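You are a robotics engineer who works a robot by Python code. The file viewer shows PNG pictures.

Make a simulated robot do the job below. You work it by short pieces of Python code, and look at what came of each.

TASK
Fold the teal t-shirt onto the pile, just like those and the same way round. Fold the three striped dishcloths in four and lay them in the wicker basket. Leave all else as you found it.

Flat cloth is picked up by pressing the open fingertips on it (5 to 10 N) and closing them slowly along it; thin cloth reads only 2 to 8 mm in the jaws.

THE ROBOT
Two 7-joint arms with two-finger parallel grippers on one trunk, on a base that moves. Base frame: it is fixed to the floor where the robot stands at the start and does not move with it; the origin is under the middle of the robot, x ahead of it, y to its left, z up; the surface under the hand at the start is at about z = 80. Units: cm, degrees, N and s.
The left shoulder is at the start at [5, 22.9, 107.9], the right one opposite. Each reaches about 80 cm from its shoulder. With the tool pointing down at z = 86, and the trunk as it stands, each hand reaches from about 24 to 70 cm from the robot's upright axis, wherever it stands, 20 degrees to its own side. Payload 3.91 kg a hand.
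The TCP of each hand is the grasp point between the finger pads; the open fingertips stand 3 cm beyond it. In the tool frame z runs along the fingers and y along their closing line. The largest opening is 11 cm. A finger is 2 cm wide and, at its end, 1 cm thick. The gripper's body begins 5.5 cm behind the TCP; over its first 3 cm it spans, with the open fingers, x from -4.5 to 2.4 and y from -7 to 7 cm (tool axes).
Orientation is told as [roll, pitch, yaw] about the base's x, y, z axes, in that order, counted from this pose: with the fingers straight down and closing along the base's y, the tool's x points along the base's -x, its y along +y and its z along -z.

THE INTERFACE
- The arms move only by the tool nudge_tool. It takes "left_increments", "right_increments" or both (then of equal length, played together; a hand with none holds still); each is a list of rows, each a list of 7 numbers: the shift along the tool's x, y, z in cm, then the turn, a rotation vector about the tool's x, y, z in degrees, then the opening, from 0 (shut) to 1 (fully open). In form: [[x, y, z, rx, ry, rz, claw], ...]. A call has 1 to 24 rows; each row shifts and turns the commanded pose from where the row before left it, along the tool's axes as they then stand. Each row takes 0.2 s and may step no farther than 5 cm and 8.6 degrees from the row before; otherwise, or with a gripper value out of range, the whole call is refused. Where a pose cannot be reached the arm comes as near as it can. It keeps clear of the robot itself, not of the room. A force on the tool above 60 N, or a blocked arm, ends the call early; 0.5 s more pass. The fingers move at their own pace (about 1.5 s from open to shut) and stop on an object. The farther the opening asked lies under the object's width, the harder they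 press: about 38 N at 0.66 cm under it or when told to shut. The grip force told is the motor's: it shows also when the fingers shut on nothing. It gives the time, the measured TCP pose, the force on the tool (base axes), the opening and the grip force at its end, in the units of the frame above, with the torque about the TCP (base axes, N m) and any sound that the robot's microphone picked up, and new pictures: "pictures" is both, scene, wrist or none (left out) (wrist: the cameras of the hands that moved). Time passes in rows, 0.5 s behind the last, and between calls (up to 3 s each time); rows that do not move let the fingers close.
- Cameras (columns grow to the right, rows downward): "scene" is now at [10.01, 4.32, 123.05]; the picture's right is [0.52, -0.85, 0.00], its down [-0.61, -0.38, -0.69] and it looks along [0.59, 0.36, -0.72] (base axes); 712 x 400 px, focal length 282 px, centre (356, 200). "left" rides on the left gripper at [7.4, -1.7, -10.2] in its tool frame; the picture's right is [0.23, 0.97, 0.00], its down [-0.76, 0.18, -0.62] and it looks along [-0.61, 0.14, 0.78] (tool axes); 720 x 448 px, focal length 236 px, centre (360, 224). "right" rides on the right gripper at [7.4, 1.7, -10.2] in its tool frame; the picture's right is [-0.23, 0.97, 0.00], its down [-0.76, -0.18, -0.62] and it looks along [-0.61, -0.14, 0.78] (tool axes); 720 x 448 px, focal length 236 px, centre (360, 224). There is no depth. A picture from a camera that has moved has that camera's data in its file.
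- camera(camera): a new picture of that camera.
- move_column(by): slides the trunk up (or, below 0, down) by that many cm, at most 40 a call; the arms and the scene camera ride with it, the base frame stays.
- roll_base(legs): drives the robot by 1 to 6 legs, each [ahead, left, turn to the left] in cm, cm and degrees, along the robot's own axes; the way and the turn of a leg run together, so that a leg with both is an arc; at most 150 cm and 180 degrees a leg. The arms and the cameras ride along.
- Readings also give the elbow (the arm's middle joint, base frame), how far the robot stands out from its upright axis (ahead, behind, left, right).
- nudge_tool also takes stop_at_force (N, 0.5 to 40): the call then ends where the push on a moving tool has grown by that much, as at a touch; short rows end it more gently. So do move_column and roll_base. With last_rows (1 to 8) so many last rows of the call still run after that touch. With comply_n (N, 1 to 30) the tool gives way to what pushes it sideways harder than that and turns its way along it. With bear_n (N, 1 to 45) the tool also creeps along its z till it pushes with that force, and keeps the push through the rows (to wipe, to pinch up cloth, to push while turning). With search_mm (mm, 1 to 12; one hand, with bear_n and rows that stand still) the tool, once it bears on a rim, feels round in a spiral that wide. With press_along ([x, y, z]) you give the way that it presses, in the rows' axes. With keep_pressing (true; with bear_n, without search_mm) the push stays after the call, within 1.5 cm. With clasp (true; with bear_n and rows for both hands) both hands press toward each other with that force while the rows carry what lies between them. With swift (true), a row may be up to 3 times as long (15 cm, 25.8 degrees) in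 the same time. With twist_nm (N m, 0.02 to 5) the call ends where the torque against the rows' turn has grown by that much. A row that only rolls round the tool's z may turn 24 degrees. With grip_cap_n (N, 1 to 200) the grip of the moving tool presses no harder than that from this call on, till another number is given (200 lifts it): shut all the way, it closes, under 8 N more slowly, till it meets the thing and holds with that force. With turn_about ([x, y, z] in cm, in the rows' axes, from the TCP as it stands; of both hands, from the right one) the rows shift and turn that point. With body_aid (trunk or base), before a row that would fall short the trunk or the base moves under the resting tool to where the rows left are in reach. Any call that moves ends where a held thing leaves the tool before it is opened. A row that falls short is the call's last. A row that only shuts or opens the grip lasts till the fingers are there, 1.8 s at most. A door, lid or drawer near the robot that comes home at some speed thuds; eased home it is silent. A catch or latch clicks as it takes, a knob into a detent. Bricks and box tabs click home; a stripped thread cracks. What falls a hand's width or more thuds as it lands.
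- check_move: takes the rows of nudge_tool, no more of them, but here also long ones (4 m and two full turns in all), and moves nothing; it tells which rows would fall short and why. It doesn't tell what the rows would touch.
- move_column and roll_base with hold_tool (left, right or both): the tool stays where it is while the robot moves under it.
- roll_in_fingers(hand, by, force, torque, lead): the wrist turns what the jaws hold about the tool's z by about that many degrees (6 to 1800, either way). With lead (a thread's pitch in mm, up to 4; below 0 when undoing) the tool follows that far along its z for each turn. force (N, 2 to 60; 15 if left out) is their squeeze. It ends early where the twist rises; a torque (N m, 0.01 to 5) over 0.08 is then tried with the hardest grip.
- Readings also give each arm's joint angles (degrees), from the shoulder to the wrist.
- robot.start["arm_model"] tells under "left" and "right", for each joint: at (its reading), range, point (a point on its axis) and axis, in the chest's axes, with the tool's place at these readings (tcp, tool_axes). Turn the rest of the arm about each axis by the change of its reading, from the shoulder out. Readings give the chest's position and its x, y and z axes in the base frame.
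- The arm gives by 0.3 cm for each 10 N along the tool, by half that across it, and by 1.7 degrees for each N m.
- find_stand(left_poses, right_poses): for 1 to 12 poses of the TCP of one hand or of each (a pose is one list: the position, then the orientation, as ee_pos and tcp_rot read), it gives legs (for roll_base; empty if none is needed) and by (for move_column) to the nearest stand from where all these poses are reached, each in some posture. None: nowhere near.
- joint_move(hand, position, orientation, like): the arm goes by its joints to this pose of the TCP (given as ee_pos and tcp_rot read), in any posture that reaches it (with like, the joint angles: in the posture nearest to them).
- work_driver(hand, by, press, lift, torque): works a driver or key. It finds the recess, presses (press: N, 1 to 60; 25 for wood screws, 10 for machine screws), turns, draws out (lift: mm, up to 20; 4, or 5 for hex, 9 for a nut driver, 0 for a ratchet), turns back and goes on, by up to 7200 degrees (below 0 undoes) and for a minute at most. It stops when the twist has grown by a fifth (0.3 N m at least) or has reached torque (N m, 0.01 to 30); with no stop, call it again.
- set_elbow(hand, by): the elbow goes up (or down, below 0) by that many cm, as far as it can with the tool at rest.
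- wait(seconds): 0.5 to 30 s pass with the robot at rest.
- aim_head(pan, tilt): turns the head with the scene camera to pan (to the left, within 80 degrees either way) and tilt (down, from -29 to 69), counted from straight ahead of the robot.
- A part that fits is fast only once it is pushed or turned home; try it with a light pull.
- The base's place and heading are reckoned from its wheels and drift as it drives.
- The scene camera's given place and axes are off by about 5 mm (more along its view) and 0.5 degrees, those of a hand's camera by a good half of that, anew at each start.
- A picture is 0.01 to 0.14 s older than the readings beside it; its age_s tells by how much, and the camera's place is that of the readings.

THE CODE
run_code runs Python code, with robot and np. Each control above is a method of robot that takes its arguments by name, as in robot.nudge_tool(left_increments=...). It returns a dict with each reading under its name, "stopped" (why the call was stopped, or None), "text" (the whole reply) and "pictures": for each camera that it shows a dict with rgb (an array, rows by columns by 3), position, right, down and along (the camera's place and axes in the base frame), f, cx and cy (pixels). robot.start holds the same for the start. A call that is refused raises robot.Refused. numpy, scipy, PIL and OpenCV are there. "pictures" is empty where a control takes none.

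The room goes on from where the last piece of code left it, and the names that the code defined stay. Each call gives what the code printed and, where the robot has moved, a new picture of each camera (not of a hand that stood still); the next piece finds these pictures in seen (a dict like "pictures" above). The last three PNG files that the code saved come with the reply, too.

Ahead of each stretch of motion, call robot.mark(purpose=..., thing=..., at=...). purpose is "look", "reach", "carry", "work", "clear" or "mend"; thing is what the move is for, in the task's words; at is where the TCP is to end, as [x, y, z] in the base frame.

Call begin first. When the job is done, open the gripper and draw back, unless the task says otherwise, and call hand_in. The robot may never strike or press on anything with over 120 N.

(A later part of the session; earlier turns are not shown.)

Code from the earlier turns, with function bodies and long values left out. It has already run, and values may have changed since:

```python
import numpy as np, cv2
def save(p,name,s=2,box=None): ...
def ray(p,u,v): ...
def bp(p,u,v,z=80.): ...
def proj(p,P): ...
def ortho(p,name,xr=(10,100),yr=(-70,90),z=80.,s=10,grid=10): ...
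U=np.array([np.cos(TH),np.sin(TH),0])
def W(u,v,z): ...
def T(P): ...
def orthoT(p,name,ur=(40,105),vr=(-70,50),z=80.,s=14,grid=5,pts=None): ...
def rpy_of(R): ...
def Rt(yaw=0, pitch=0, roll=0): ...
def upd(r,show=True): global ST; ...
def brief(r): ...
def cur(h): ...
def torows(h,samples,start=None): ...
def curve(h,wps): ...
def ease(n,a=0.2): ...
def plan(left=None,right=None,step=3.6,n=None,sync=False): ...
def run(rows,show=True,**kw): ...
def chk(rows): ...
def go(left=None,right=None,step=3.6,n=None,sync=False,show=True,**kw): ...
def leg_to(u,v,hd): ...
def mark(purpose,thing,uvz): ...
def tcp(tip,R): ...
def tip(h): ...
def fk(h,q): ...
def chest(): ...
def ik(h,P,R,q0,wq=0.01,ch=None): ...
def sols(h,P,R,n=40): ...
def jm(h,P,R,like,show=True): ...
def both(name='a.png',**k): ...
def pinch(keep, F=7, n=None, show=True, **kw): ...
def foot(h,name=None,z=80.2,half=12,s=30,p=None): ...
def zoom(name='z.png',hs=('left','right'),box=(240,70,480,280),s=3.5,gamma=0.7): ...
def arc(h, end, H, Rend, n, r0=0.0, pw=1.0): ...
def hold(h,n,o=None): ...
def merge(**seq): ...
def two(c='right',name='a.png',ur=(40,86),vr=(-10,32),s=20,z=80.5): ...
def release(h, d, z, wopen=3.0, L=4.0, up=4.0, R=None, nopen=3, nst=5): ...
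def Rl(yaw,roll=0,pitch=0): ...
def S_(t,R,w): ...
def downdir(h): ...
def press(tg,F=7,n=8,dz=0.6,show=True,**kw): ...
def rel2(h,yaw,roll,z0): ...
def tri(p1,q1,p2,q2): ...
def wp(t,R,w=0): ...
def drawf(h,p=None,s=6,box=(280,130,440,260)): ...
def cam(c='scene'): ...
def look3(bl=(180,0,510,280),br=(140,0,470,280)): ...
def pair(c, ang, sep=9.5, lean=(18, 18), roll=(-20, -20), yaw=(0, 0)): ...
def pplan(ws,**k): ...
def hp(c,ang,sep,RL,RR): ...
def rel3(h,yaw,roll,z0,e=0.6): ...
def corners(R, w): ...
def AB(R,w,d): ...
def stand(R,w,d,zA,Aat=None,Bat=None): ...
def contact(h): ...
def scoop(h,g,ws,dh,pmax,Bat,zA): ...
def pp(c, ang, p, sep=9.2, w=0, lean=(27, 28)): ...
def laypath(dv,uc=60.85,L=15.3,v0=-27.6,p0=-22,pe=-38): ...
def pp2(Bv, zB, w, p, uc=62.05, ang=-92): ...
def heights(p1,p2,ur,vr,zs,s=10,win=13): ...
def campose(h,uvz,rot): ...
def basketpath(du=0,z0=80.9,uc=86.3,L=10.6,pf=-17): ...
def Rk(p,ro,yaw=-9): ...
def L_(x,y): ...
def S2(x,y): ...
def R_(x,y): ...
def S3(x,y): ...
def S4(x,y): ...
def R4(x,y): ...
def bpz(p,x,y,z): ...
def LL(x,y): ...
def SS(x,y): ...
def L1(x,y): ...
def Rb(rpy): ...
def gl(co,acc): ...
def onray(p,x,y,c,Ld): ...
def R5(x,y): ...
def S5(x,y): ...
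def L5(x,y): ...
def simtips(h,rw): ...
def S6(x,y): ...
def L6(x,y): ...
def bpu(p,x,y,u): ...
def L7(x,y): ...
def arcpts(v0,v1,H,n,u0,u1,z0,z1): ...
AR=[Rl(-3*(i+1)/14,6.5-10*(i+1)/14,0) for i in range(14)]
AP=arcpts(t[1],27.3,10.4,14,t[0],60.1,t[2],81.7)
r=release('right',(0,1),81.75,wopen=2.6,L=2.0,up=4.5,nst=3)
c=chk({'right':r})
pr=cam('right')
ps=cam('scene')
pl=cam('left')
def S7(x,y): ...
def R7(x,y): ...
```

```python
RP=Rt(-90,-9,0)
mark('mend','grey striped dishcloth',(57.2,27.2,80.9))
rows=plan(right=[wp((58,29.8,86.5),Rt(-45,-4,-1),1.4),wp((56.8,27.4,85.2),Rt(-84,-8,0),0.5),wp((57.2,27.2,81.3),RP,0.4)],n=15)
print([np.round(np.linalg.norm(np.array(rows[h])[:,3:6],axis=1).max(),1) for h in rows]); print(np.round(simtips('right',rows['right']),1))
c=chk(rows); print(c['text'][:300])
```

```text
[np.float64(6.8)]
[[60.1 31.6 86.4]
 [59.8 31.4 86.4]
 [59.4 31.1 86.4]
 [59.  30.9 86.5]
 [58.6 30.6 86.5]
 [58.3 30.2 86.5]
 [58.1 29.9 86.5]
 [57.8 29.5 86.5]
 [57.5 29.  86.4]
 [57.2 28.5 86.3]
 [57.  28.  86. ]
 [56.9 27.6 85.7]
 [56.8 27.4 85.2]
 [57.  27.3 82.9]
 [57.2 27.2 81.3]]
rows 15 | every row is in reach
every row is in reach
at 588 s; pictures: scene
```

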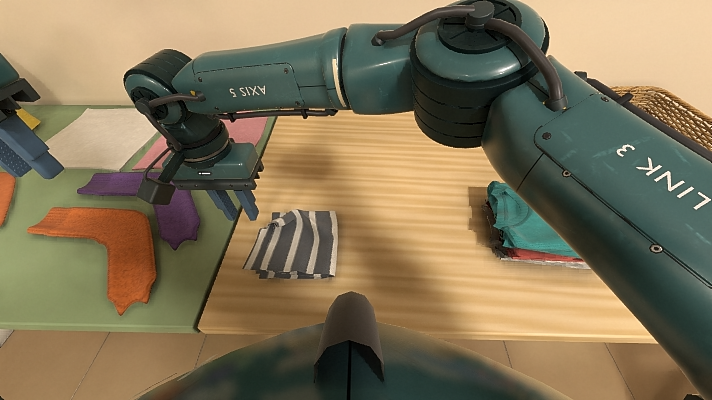

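```python
run(rows,show=False)
press({'right':None},F=3,n=4,dz=0.4)
pr=cam('right'); save(pr,'r.png',4,(240,60,520,280))
print(tip('right'))
```

```text
t 592.0 stopped None
  left uvz [ 56.06  49.92 103.01] rot [ 0.1  0.  -5.4] F [ 0.4  0.8 -0.2] w 2.85 gf 0.1 elb [ 32.  66. 112.] q [ 123.   77.  -99.  114.  -74.  108. -148.]
  right uvz [56.77 27.2  83.61] rot [  8.8  -0.5 -89.8] F [-0.1  0.   2.4] w 0.44 gf 0.1 elb [ 53.   1. 116.] q [ 109.  -16. -117.   86.  -77.   62.    7.]
  base uv [20.2 13. ] hd 14.2 chest z 107.83
  > right joints allow a turn about the tool's z of: [130.0, -180.0]
[57.2242942  27.17078339 80.64542774]
at 592 s; pictures: scene, right, r.png
```

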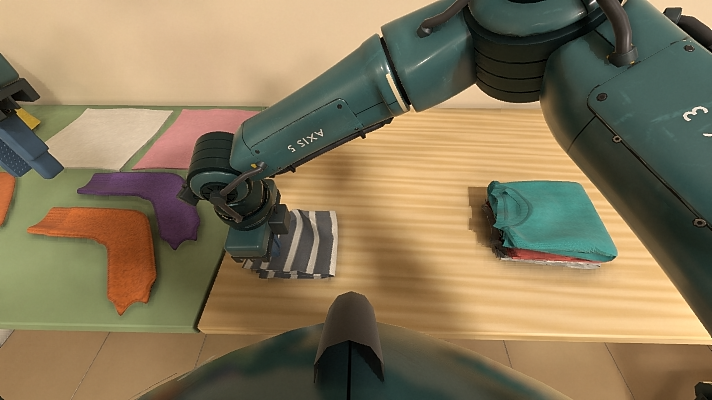

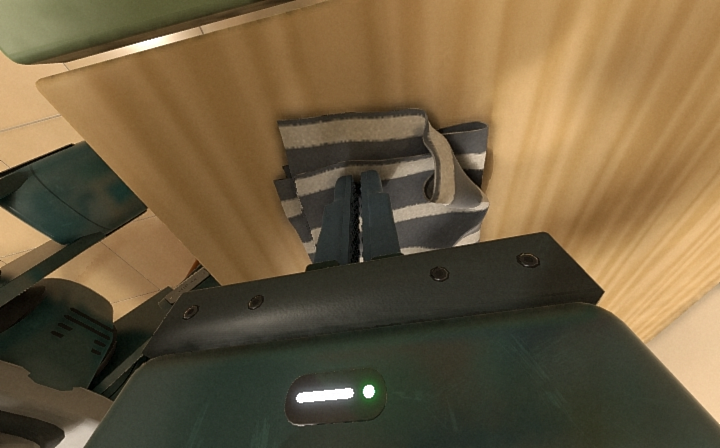

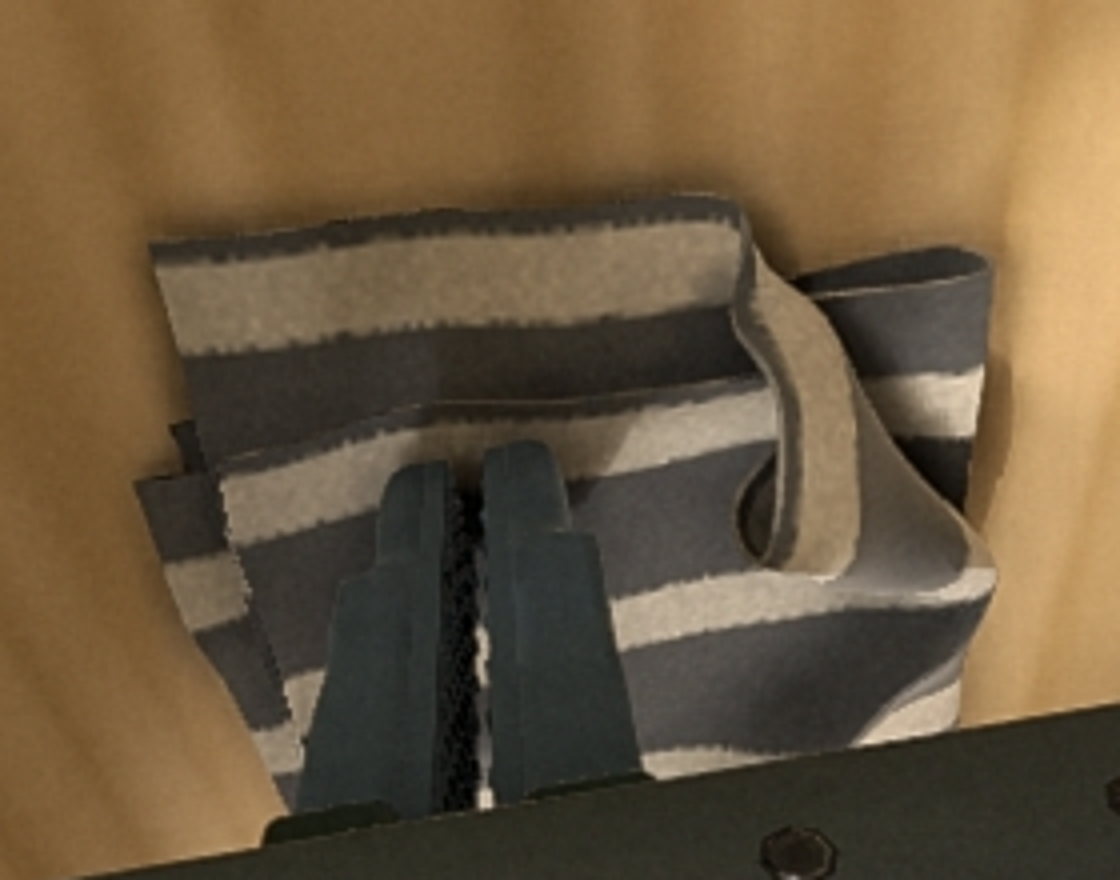

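```python
ws=np.linspace(0.44,9.6,11)
rw=[[0,(ws[i+1]-ws[i])/2,0,0,0,0,ws[i+1]/11] for i in range(10)]
print(np.round(cur('right')[1][:,1]@U,2) if np.ndim(U)==1 else U)
mark('mend','grey striped dishcloth',(61.7,27.2,81.4))
run({'right':rw},bear_n=2.5)
pr=cam('right'); save(pr,'r.png',3,(180,40,560,290))
ps=cam('scene'); save(ps,'s.png',7,(230,185,370,300))
print(tip('right'))
```

```text
0.99
t 594.4 stopped None
  left uvz [ 56.07  49.93 103.  ] rot [ 0.1  0.  -5.4] F [ 0.4  0.9 -0.2] w 2.85 gf 0.1 elb [ 32.  66. 112.] q [ 123.   77.  -99.  114.  -74.  108. -148.]
  right uvz [61.23 27.21 84.35] rot [  9.1  -0.1 -89.9] F [-0.1  0.1  2.5] w 9.55 gf 0.1 elb [ 54.   0. 115.] q [ 106.  -15. -117.   78.  -76.   64.   -2.]
  base uv [20.2 13. ] hd 14.2 chest z 107.83
  > right joints allow a turn about the tool's z of: [160.0, -170.0]
[61.70722626 27.21051413 81.38776309]
at 594 s; pictures: scene, right, r.png, s.png
```

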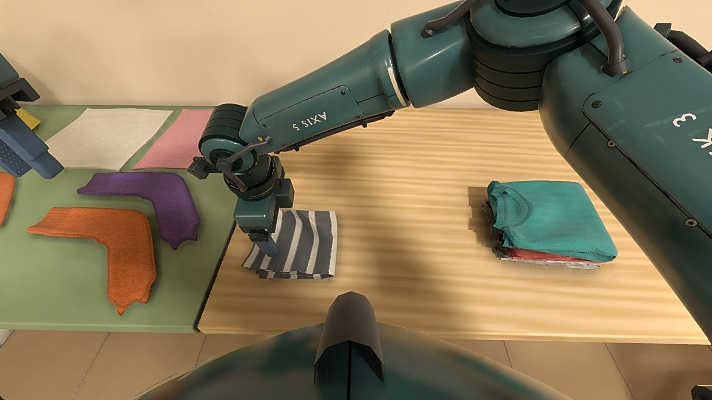

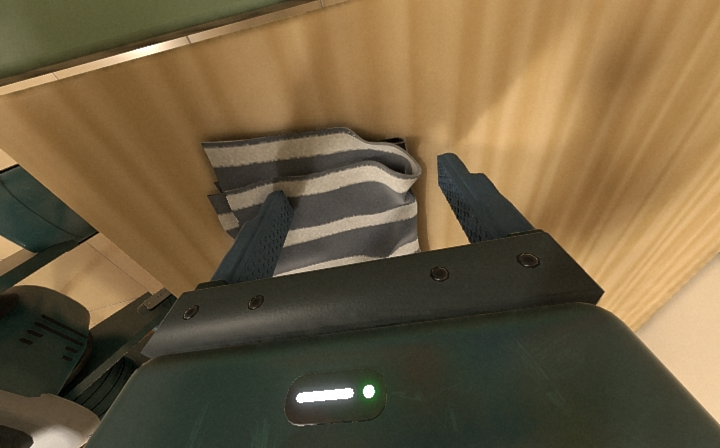

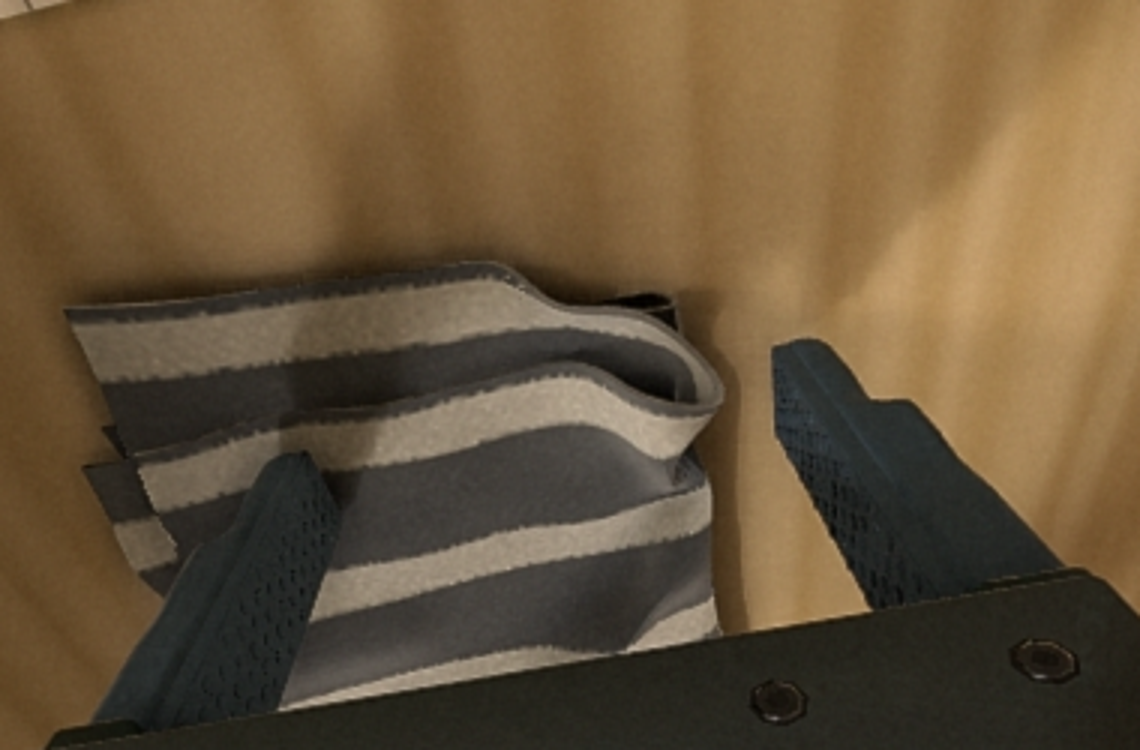

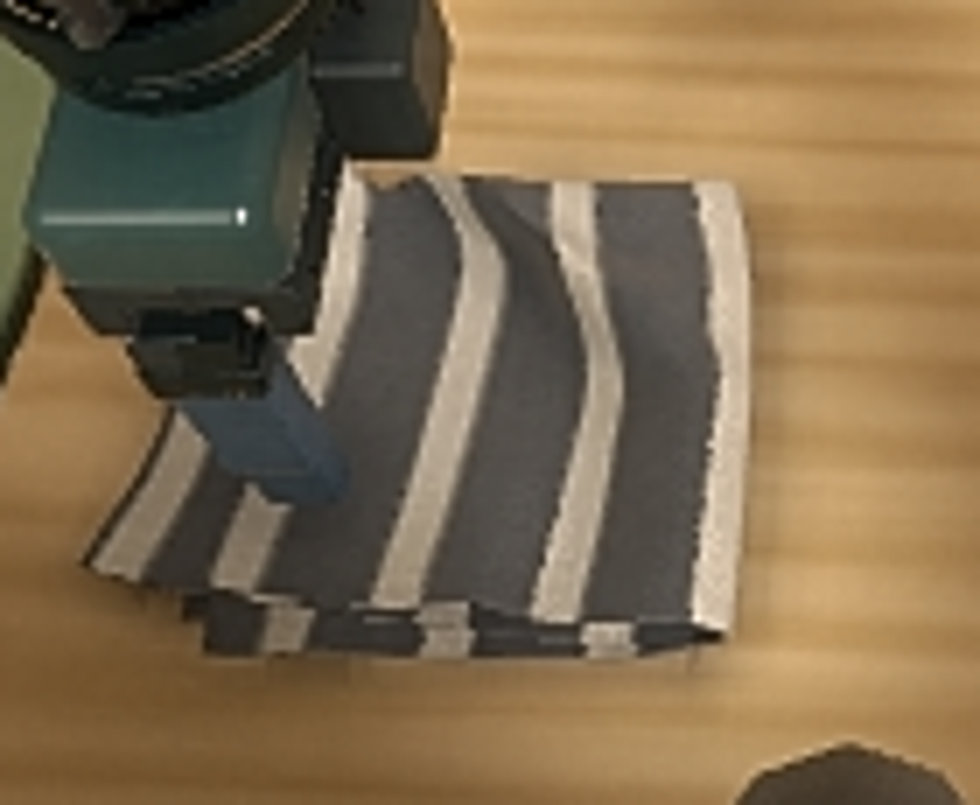

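```python
RG4=Rl(0,8,0)
mark('reach','grey striped dishcloth',(59.1,17.4,84.5))
rows=plan(right=[wp((61.5,27.0,85.8),Rt(-88,-8,0),9.55),wp((60.3,22,87),Rt(-45,-4,4),6),wp((59.1,17.3,84.5),RG4,4.0)],n=17)
print([np.round(np.linalg.norm(np.array(rows[h])[:,3:6],axis=1).max(),1) for h in rows]); print(np.round(np.c_[simtips('right',rows['right']),np.array(rows['right'])[:,6]*11],1))
c=chk(rows); print(c['text'][:300])
if 'every row' in c['text']:
    run(rows)
    foot('right','r.png',z=80.7,half=15,s=30)
    ps=cam('scene'); save(ps,'s.png',7,(230,185,370,300))
    pl=cam('left'); save(pl,'l.png',4,(0,0,240,200))
```

```text
[np.float64(6.6)]
[[61.7 27.2 82.8  9.6]
 [61.5 27.1 85.3  9.6]
 [61.4 26.8 86.1  9.2]
 [61.3 26.2 86.4  8.7]
 [61.1 25.5 86.6  8.1]
 [60.9 24.6 86.8  7.6]
 [60.7 23.7 86.9  7.1]
 [60.5 22.8 87.   6.5]
 [60.3 22.  87.   6. ]
 [60.1 21.3 86.9  5.7]
 [60.  20.6 86.7  5.4]
 [59.8 19.9 86.4  5.1]
 [59.6 19.2 86.   4.8]
 [59.4 18.5 85.5  4.5]
 [59.3 17.9 85.1  4.3]
 [59.2 17.5 84.7  4.1]
 [59.1 17.3 84.5  4. ]]
rows 17 | every row is in reach
every row is in reach
t 598.2 stopped None
  left uvz [ 56.07  49.93 103.  ] rot [ 0.1  0.  -5.4] F [ 0.1  0.8 -0.2] w 2.85 gf 0.1 elb [ 32.  66. 112.] q [ 123.   77.  -99.  114.  -74.  108. -148.]
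  right uvz [59.19 16.9  87.52] rot [ 7.7  0.1 -0.1] F [0.4 0.  0.1] w 3.96 gf 0.1 elb [ 55. -14. 114.] q [ 103.   12. -107.  101.  -79.   67.  -94.]
  base uv [20.2 13. ] hd 14.2 chest z 107.82
  > right joints allow a turn about the tool's z of: [310.0, -80.0]
at 598 s; pictures: scene, right, r.png, s.png, l.png
```

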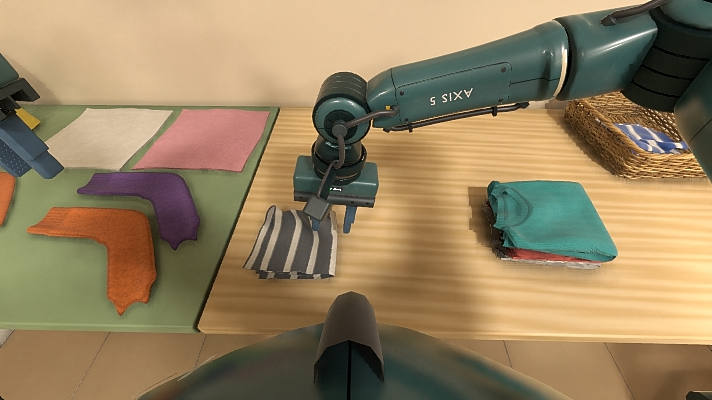

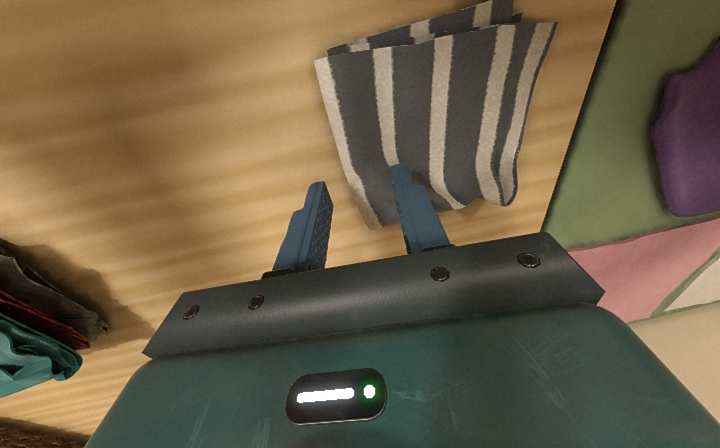

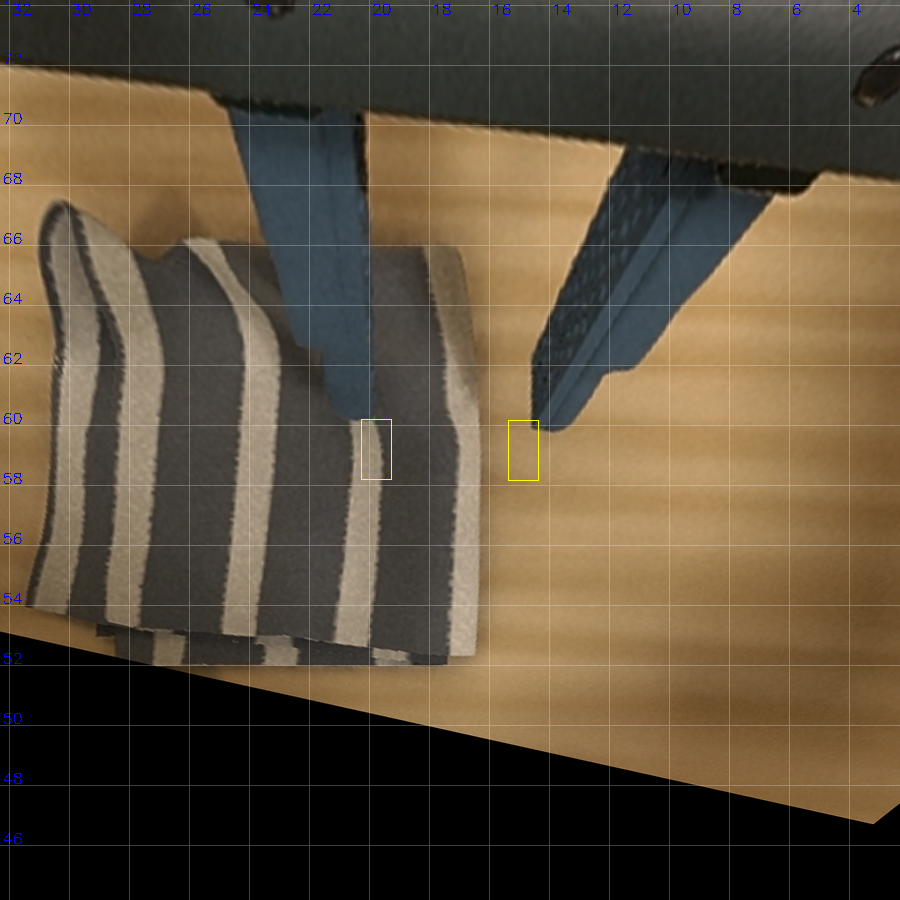

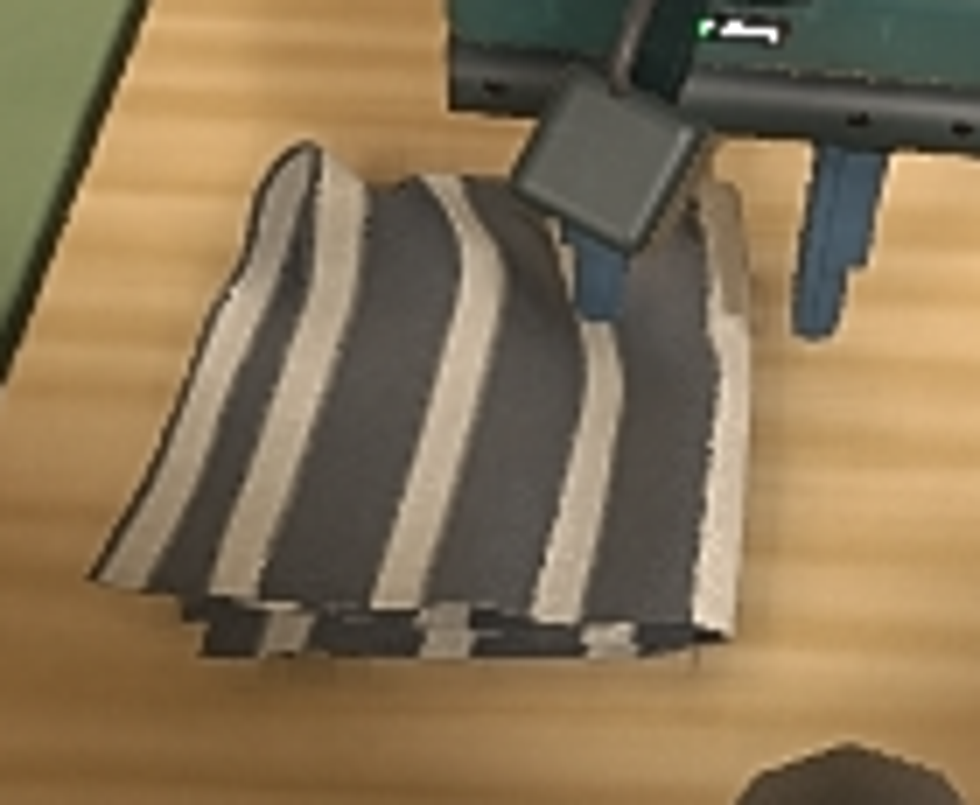

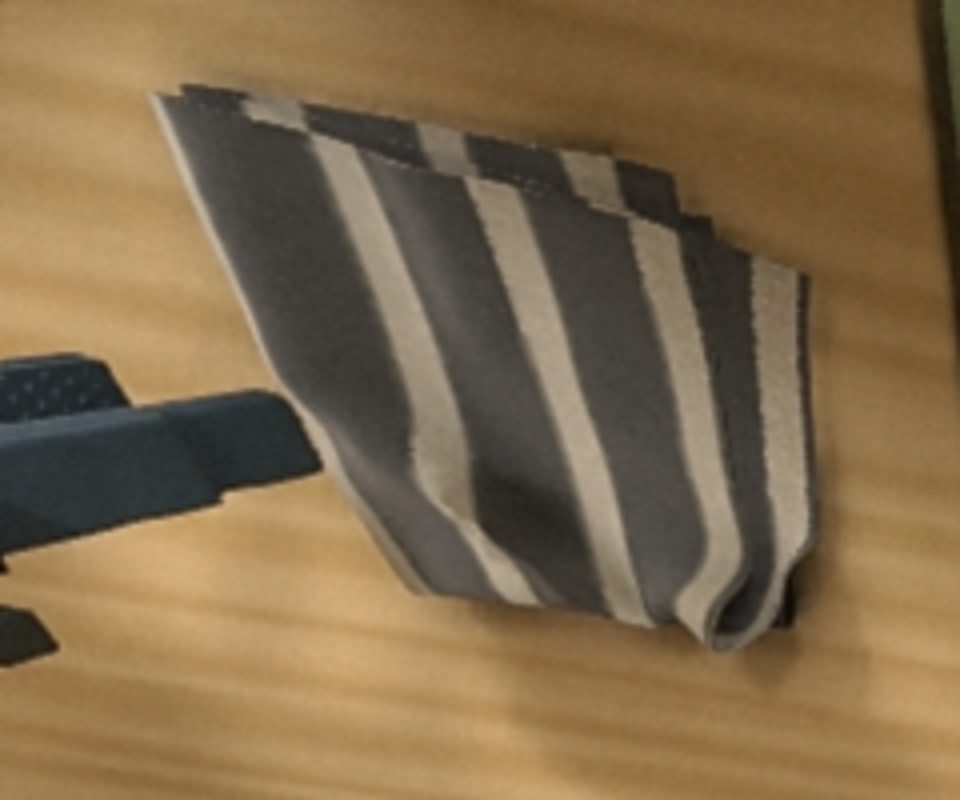

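```python
go(right=[wp((59.1,17.7,81.1),RG4,4.0)],step=1.8,show=False)
press({'right':None},F=6,n=5,dz=0.6,show=False)
pinch({'right':(0,1)},F=6)
pr=cam('right'); save(pr,'r.png',4,(260,20,560,260))
ps=cam('scene'); save(ps,'s.png',7,(230,185,370,300))
pl=cam('left'); save(pl,'l.png',4,(0,0,240,200))
print(tip('right'))
```

```text
t 603.3 stopped None
  left uvz [ 56.05  49.91 103.01] rot [ 0.1 -0.1 -5.4] F [ 0.2  0.5 -0.5] w 2.85 gf 0.0 elb [ 32.  66. 112.] q [ 123.   77.  -99.  114.  -74.  108. -148.]
  right uvz [59.08 19.13 83.61] rot [8.4 0.  0. ] F [ 0.9 -1.5  7.4] w 0.37 gf 38.4 elb [ 56. -12. 112.] q [  98.    8. -109.   98.  -84.   63.  -92.]
  base uv [20.2 13. ] hd 14.2 chest z 107.82
  > right joints allow a turn about the tool's z of: [300.0, -80.0]
[59.08413826 19.57288275 80.642183  ]
at 603 s; pictures: scene, right, r.png, s.png, l.png
```

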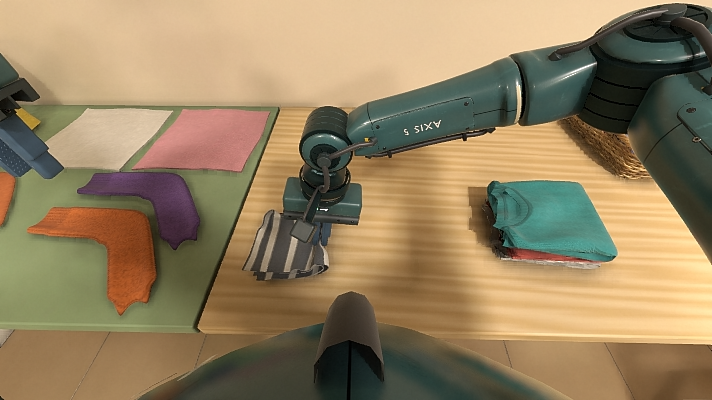

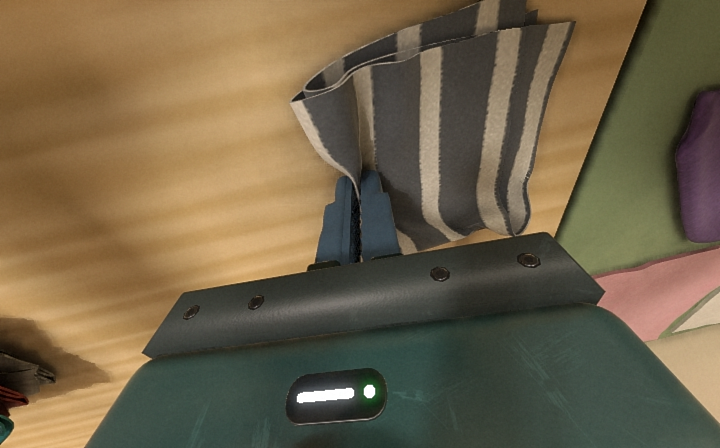

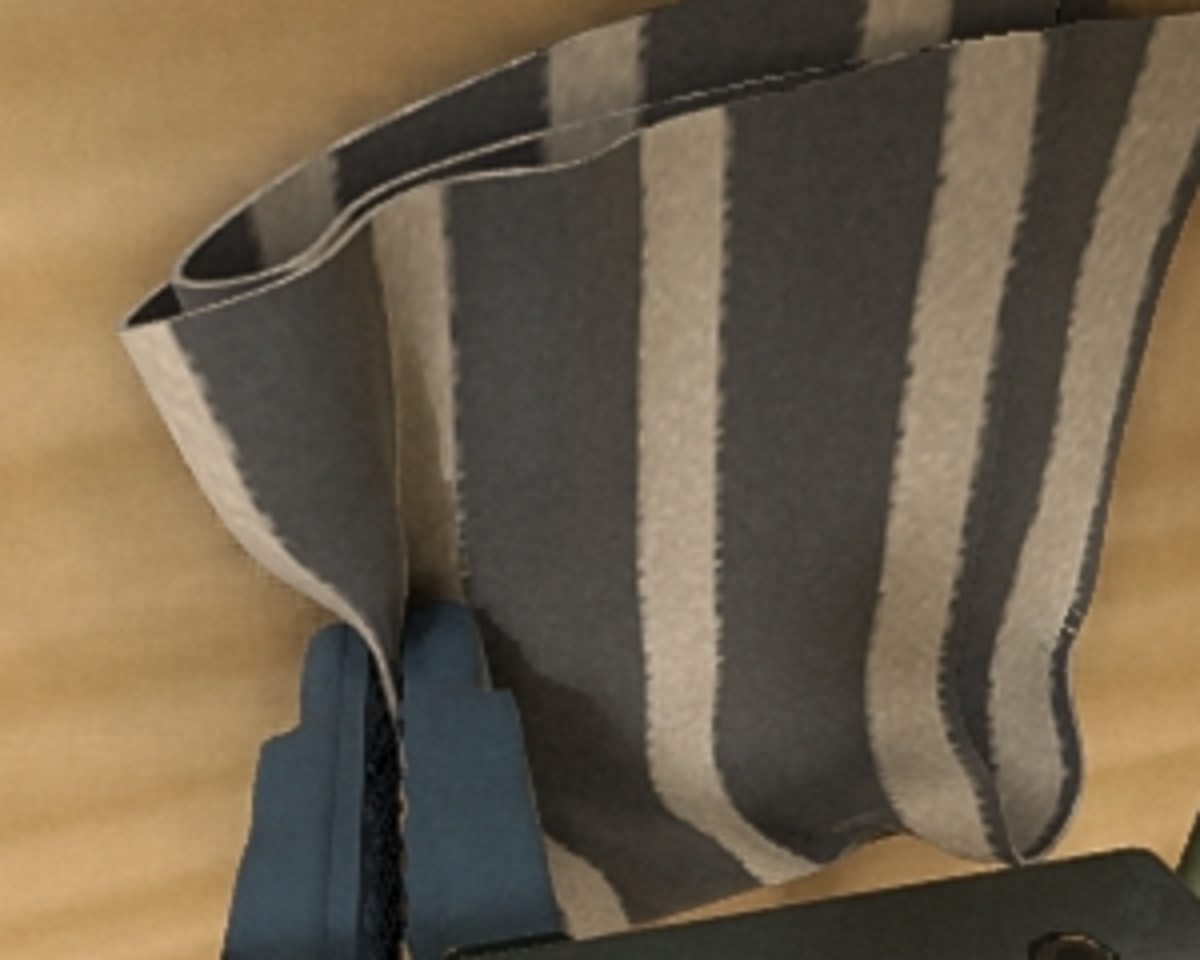

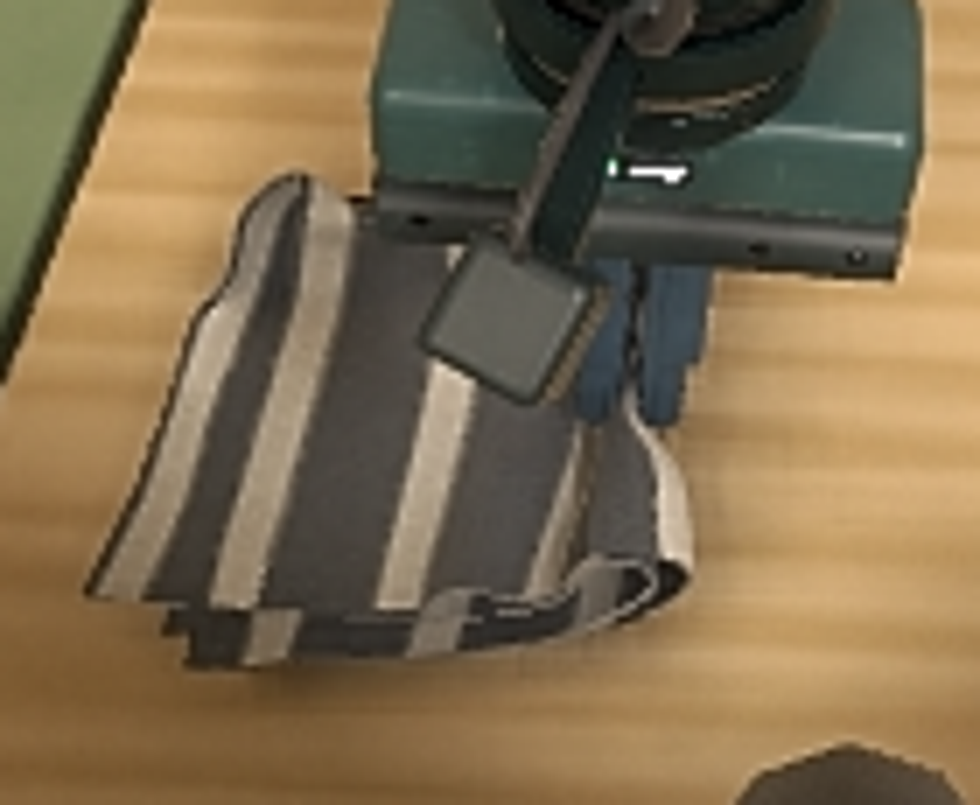

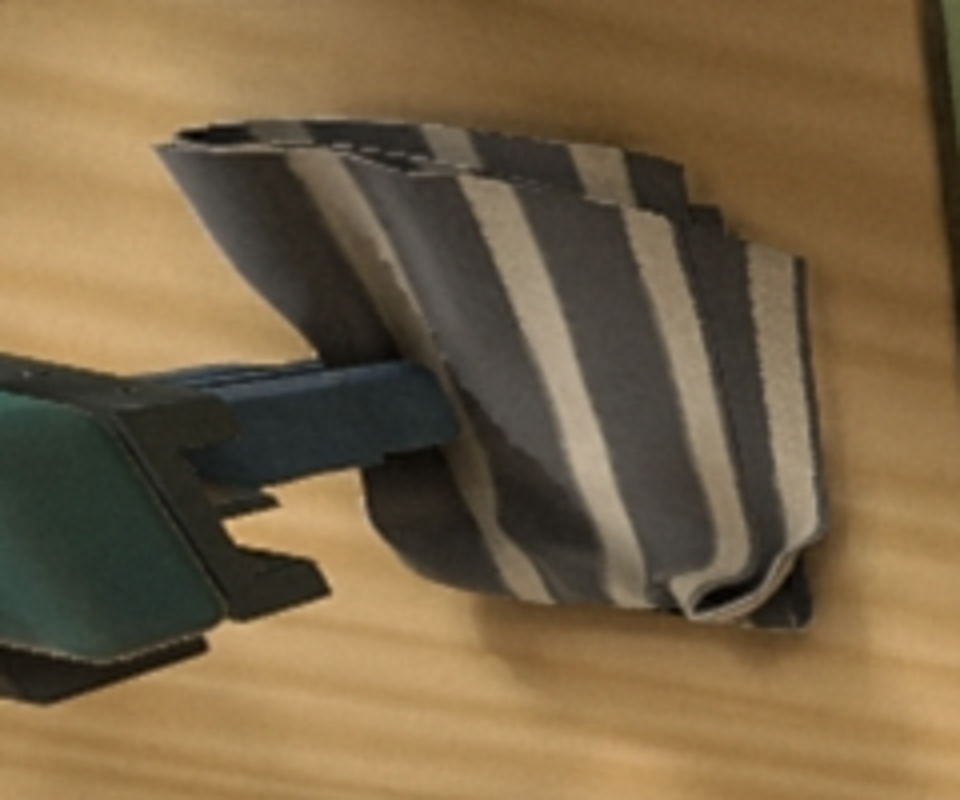

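```python
t=tip('right')
mark('carry','grey striped dishcloth',(61,14,102))
go(right=[wp((t[0],t[1]+0.6,84),RG4,0),wp((t[0]+0.1,t[1]+2.5,89),Rl(0,7,0),0),wp((59.6,23,95.5),Rl(0,5,0),0),wp((61,17,101.5),Rl(0,3,0),0)],step=2.0)
pr=cam('right'); save(pr,'r.png',4,(220,30,480,290))
ps=cam('scene'); save(ps,'s.png',6,(260,60,400,240))
pl=cam('left'); save(pl,'l.png',1.5)
```

```text
t 606.6 stopped None
  left uvz [ 56.08  49.94 103.  ] rot [ 0.1  0.  -5.4] F [ 0.   0.6 -0.4] w 2.85 gf 0.1 elb [ 32.  66. 112.] q [ 123.   77.  -99.  114.  -74.  108. -148.]
  right uvz [ 60.93  16.94 104.24] rot [ 2.8 -0.3  0. ] F [-0.1  0.2  0. ] w 0.3 gf 38.0 elb [ 53. -13. 121.] q [ 116.   10.  -93.   88.  -65.   90. -101.]
  base uv [20.2 13. ] hd 14.2 chest z 107.92
  > right joints allow a turn about the tool's z of: [310.0, -70.0]
at 607 s; pictures: scene, right, r.png, s.png, l.png
```

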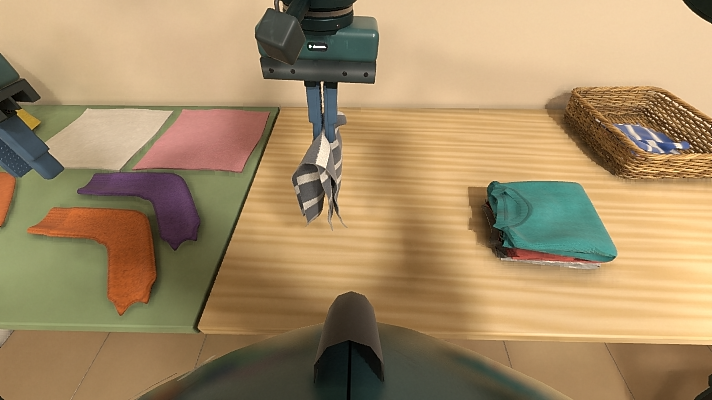

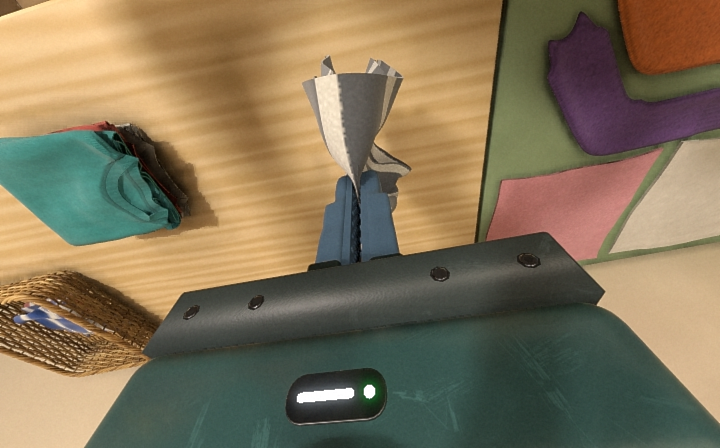

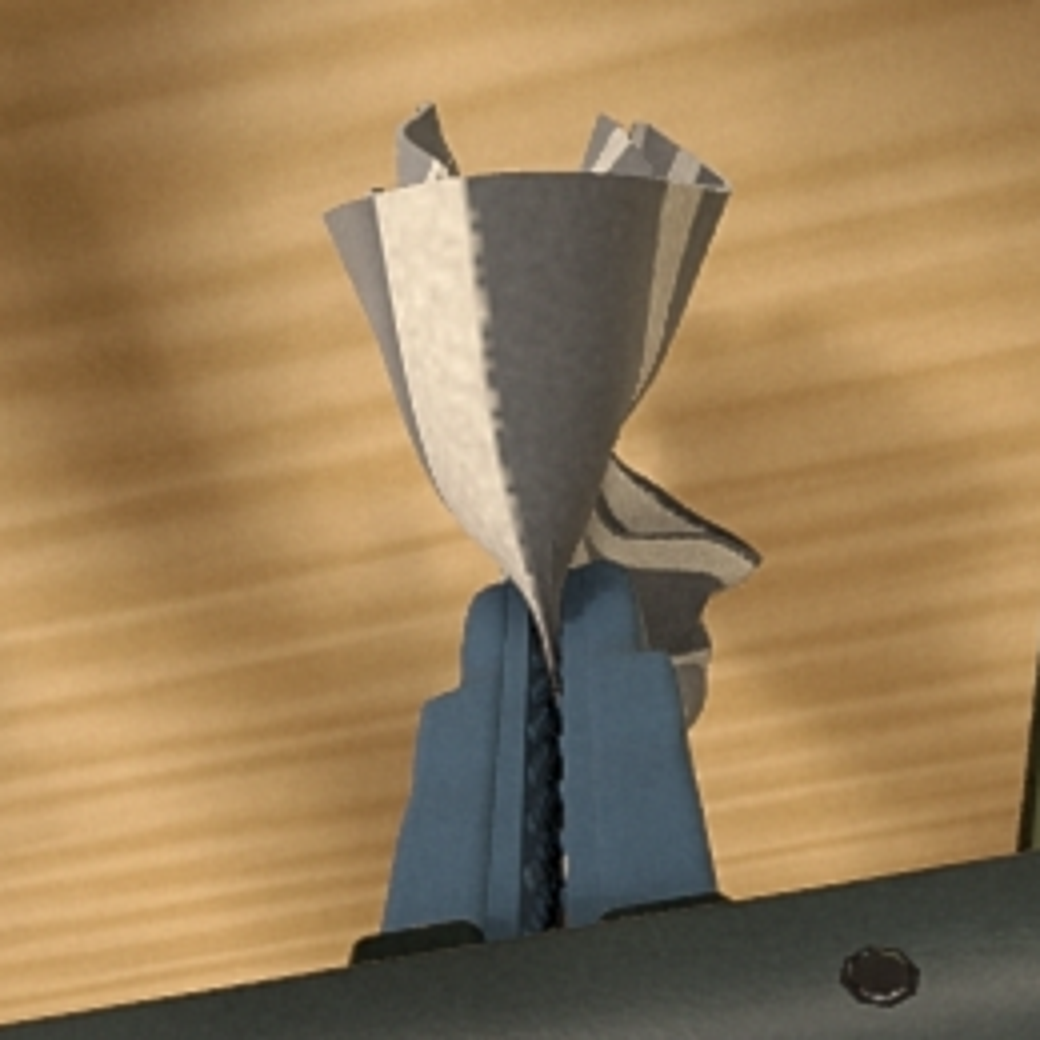

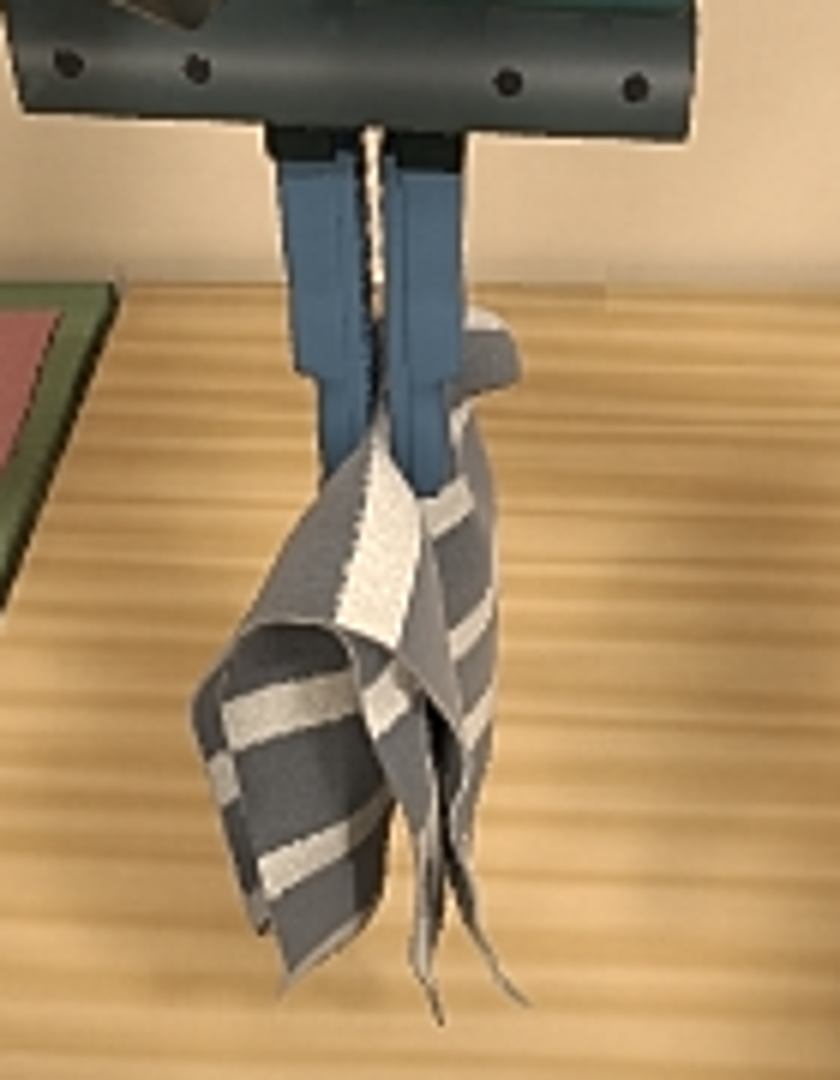

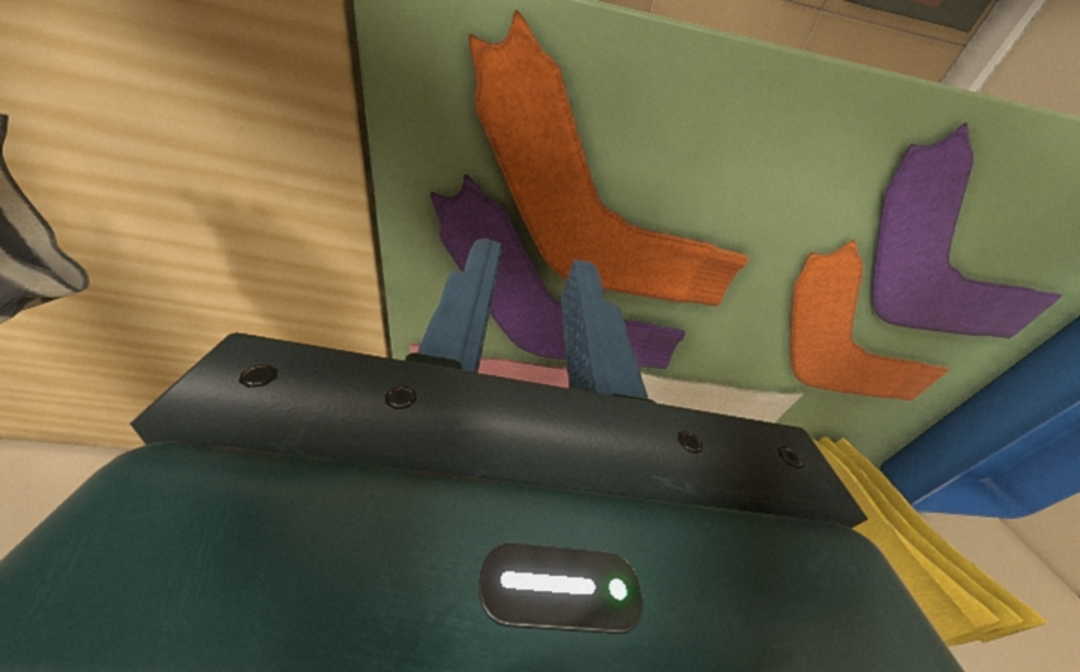

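```python
mark('carry','grey striped dishcloth',(68,-44,105))
go(right=[wp((63.5,8,105),Rk(-2,3,0),0),wp((68,-4.5,105.5),Rk(-6,3,0),0)],step=3.0)
upd(robot.roll_base(legs=[leg_to(21.0,-26.4,14)]))
pr=cam('right'); save(pr,'r.png',3,(160,0,560,290))
ps=cam('scene'); save(ps,'s.png',5,(400,0,620,220))
```

```text
t 609.7 stopped None
  left uvz [ 56.08  49.94 103.01] rot [ 0.1 -0.1 -5.4] F [ 0.6  0.9 -0.4] w 2.85 gf 0.1 elb [ 32.  66. 112.] q [ 123.   77.  -99.  114.  -74.  108. -148.]
  right uvz [ 67.79  -4.67 108.43] rot [ 2.7 -5.5  0.1] F [0.1 0.4 0.1] w 0.3 gf 38.2 elb [ 47. -28. 120.] q [ 119.   40.  -94.   92.  -70.   98. -127.]
  base uv [20.2 13. ] hd 14.2 chest z 107.82
  > right joints allow a turn about the tool's z of: [320.0, -40.0]
t 613.7 stopped None
  left uvz [ 57.36  10.12 102.98] rot [ 0.1  0.  -6.1] F [ 0.2  0.5 -0.3] w 2.85 gf 0.0 elb [ 34.  26. 112.] q [ 123.   77.  -99.  114.  -74.  108. -148.]
  right uvz [ 68.41 -44.57 108.43] rot [ 2.7 -5.5 -0.6] F [0.3 0.3 0.2] w 0.3 gf 37.4 elb [ 48. -68. 120.] q [ 119.   40.  -94.   92.  -70.   98. -127.]
  base uv [ 21.6 -26.5] hd 13.4 chest z 107.8
at 614 s; pictures: scene, right, left, r.png, s.png
```

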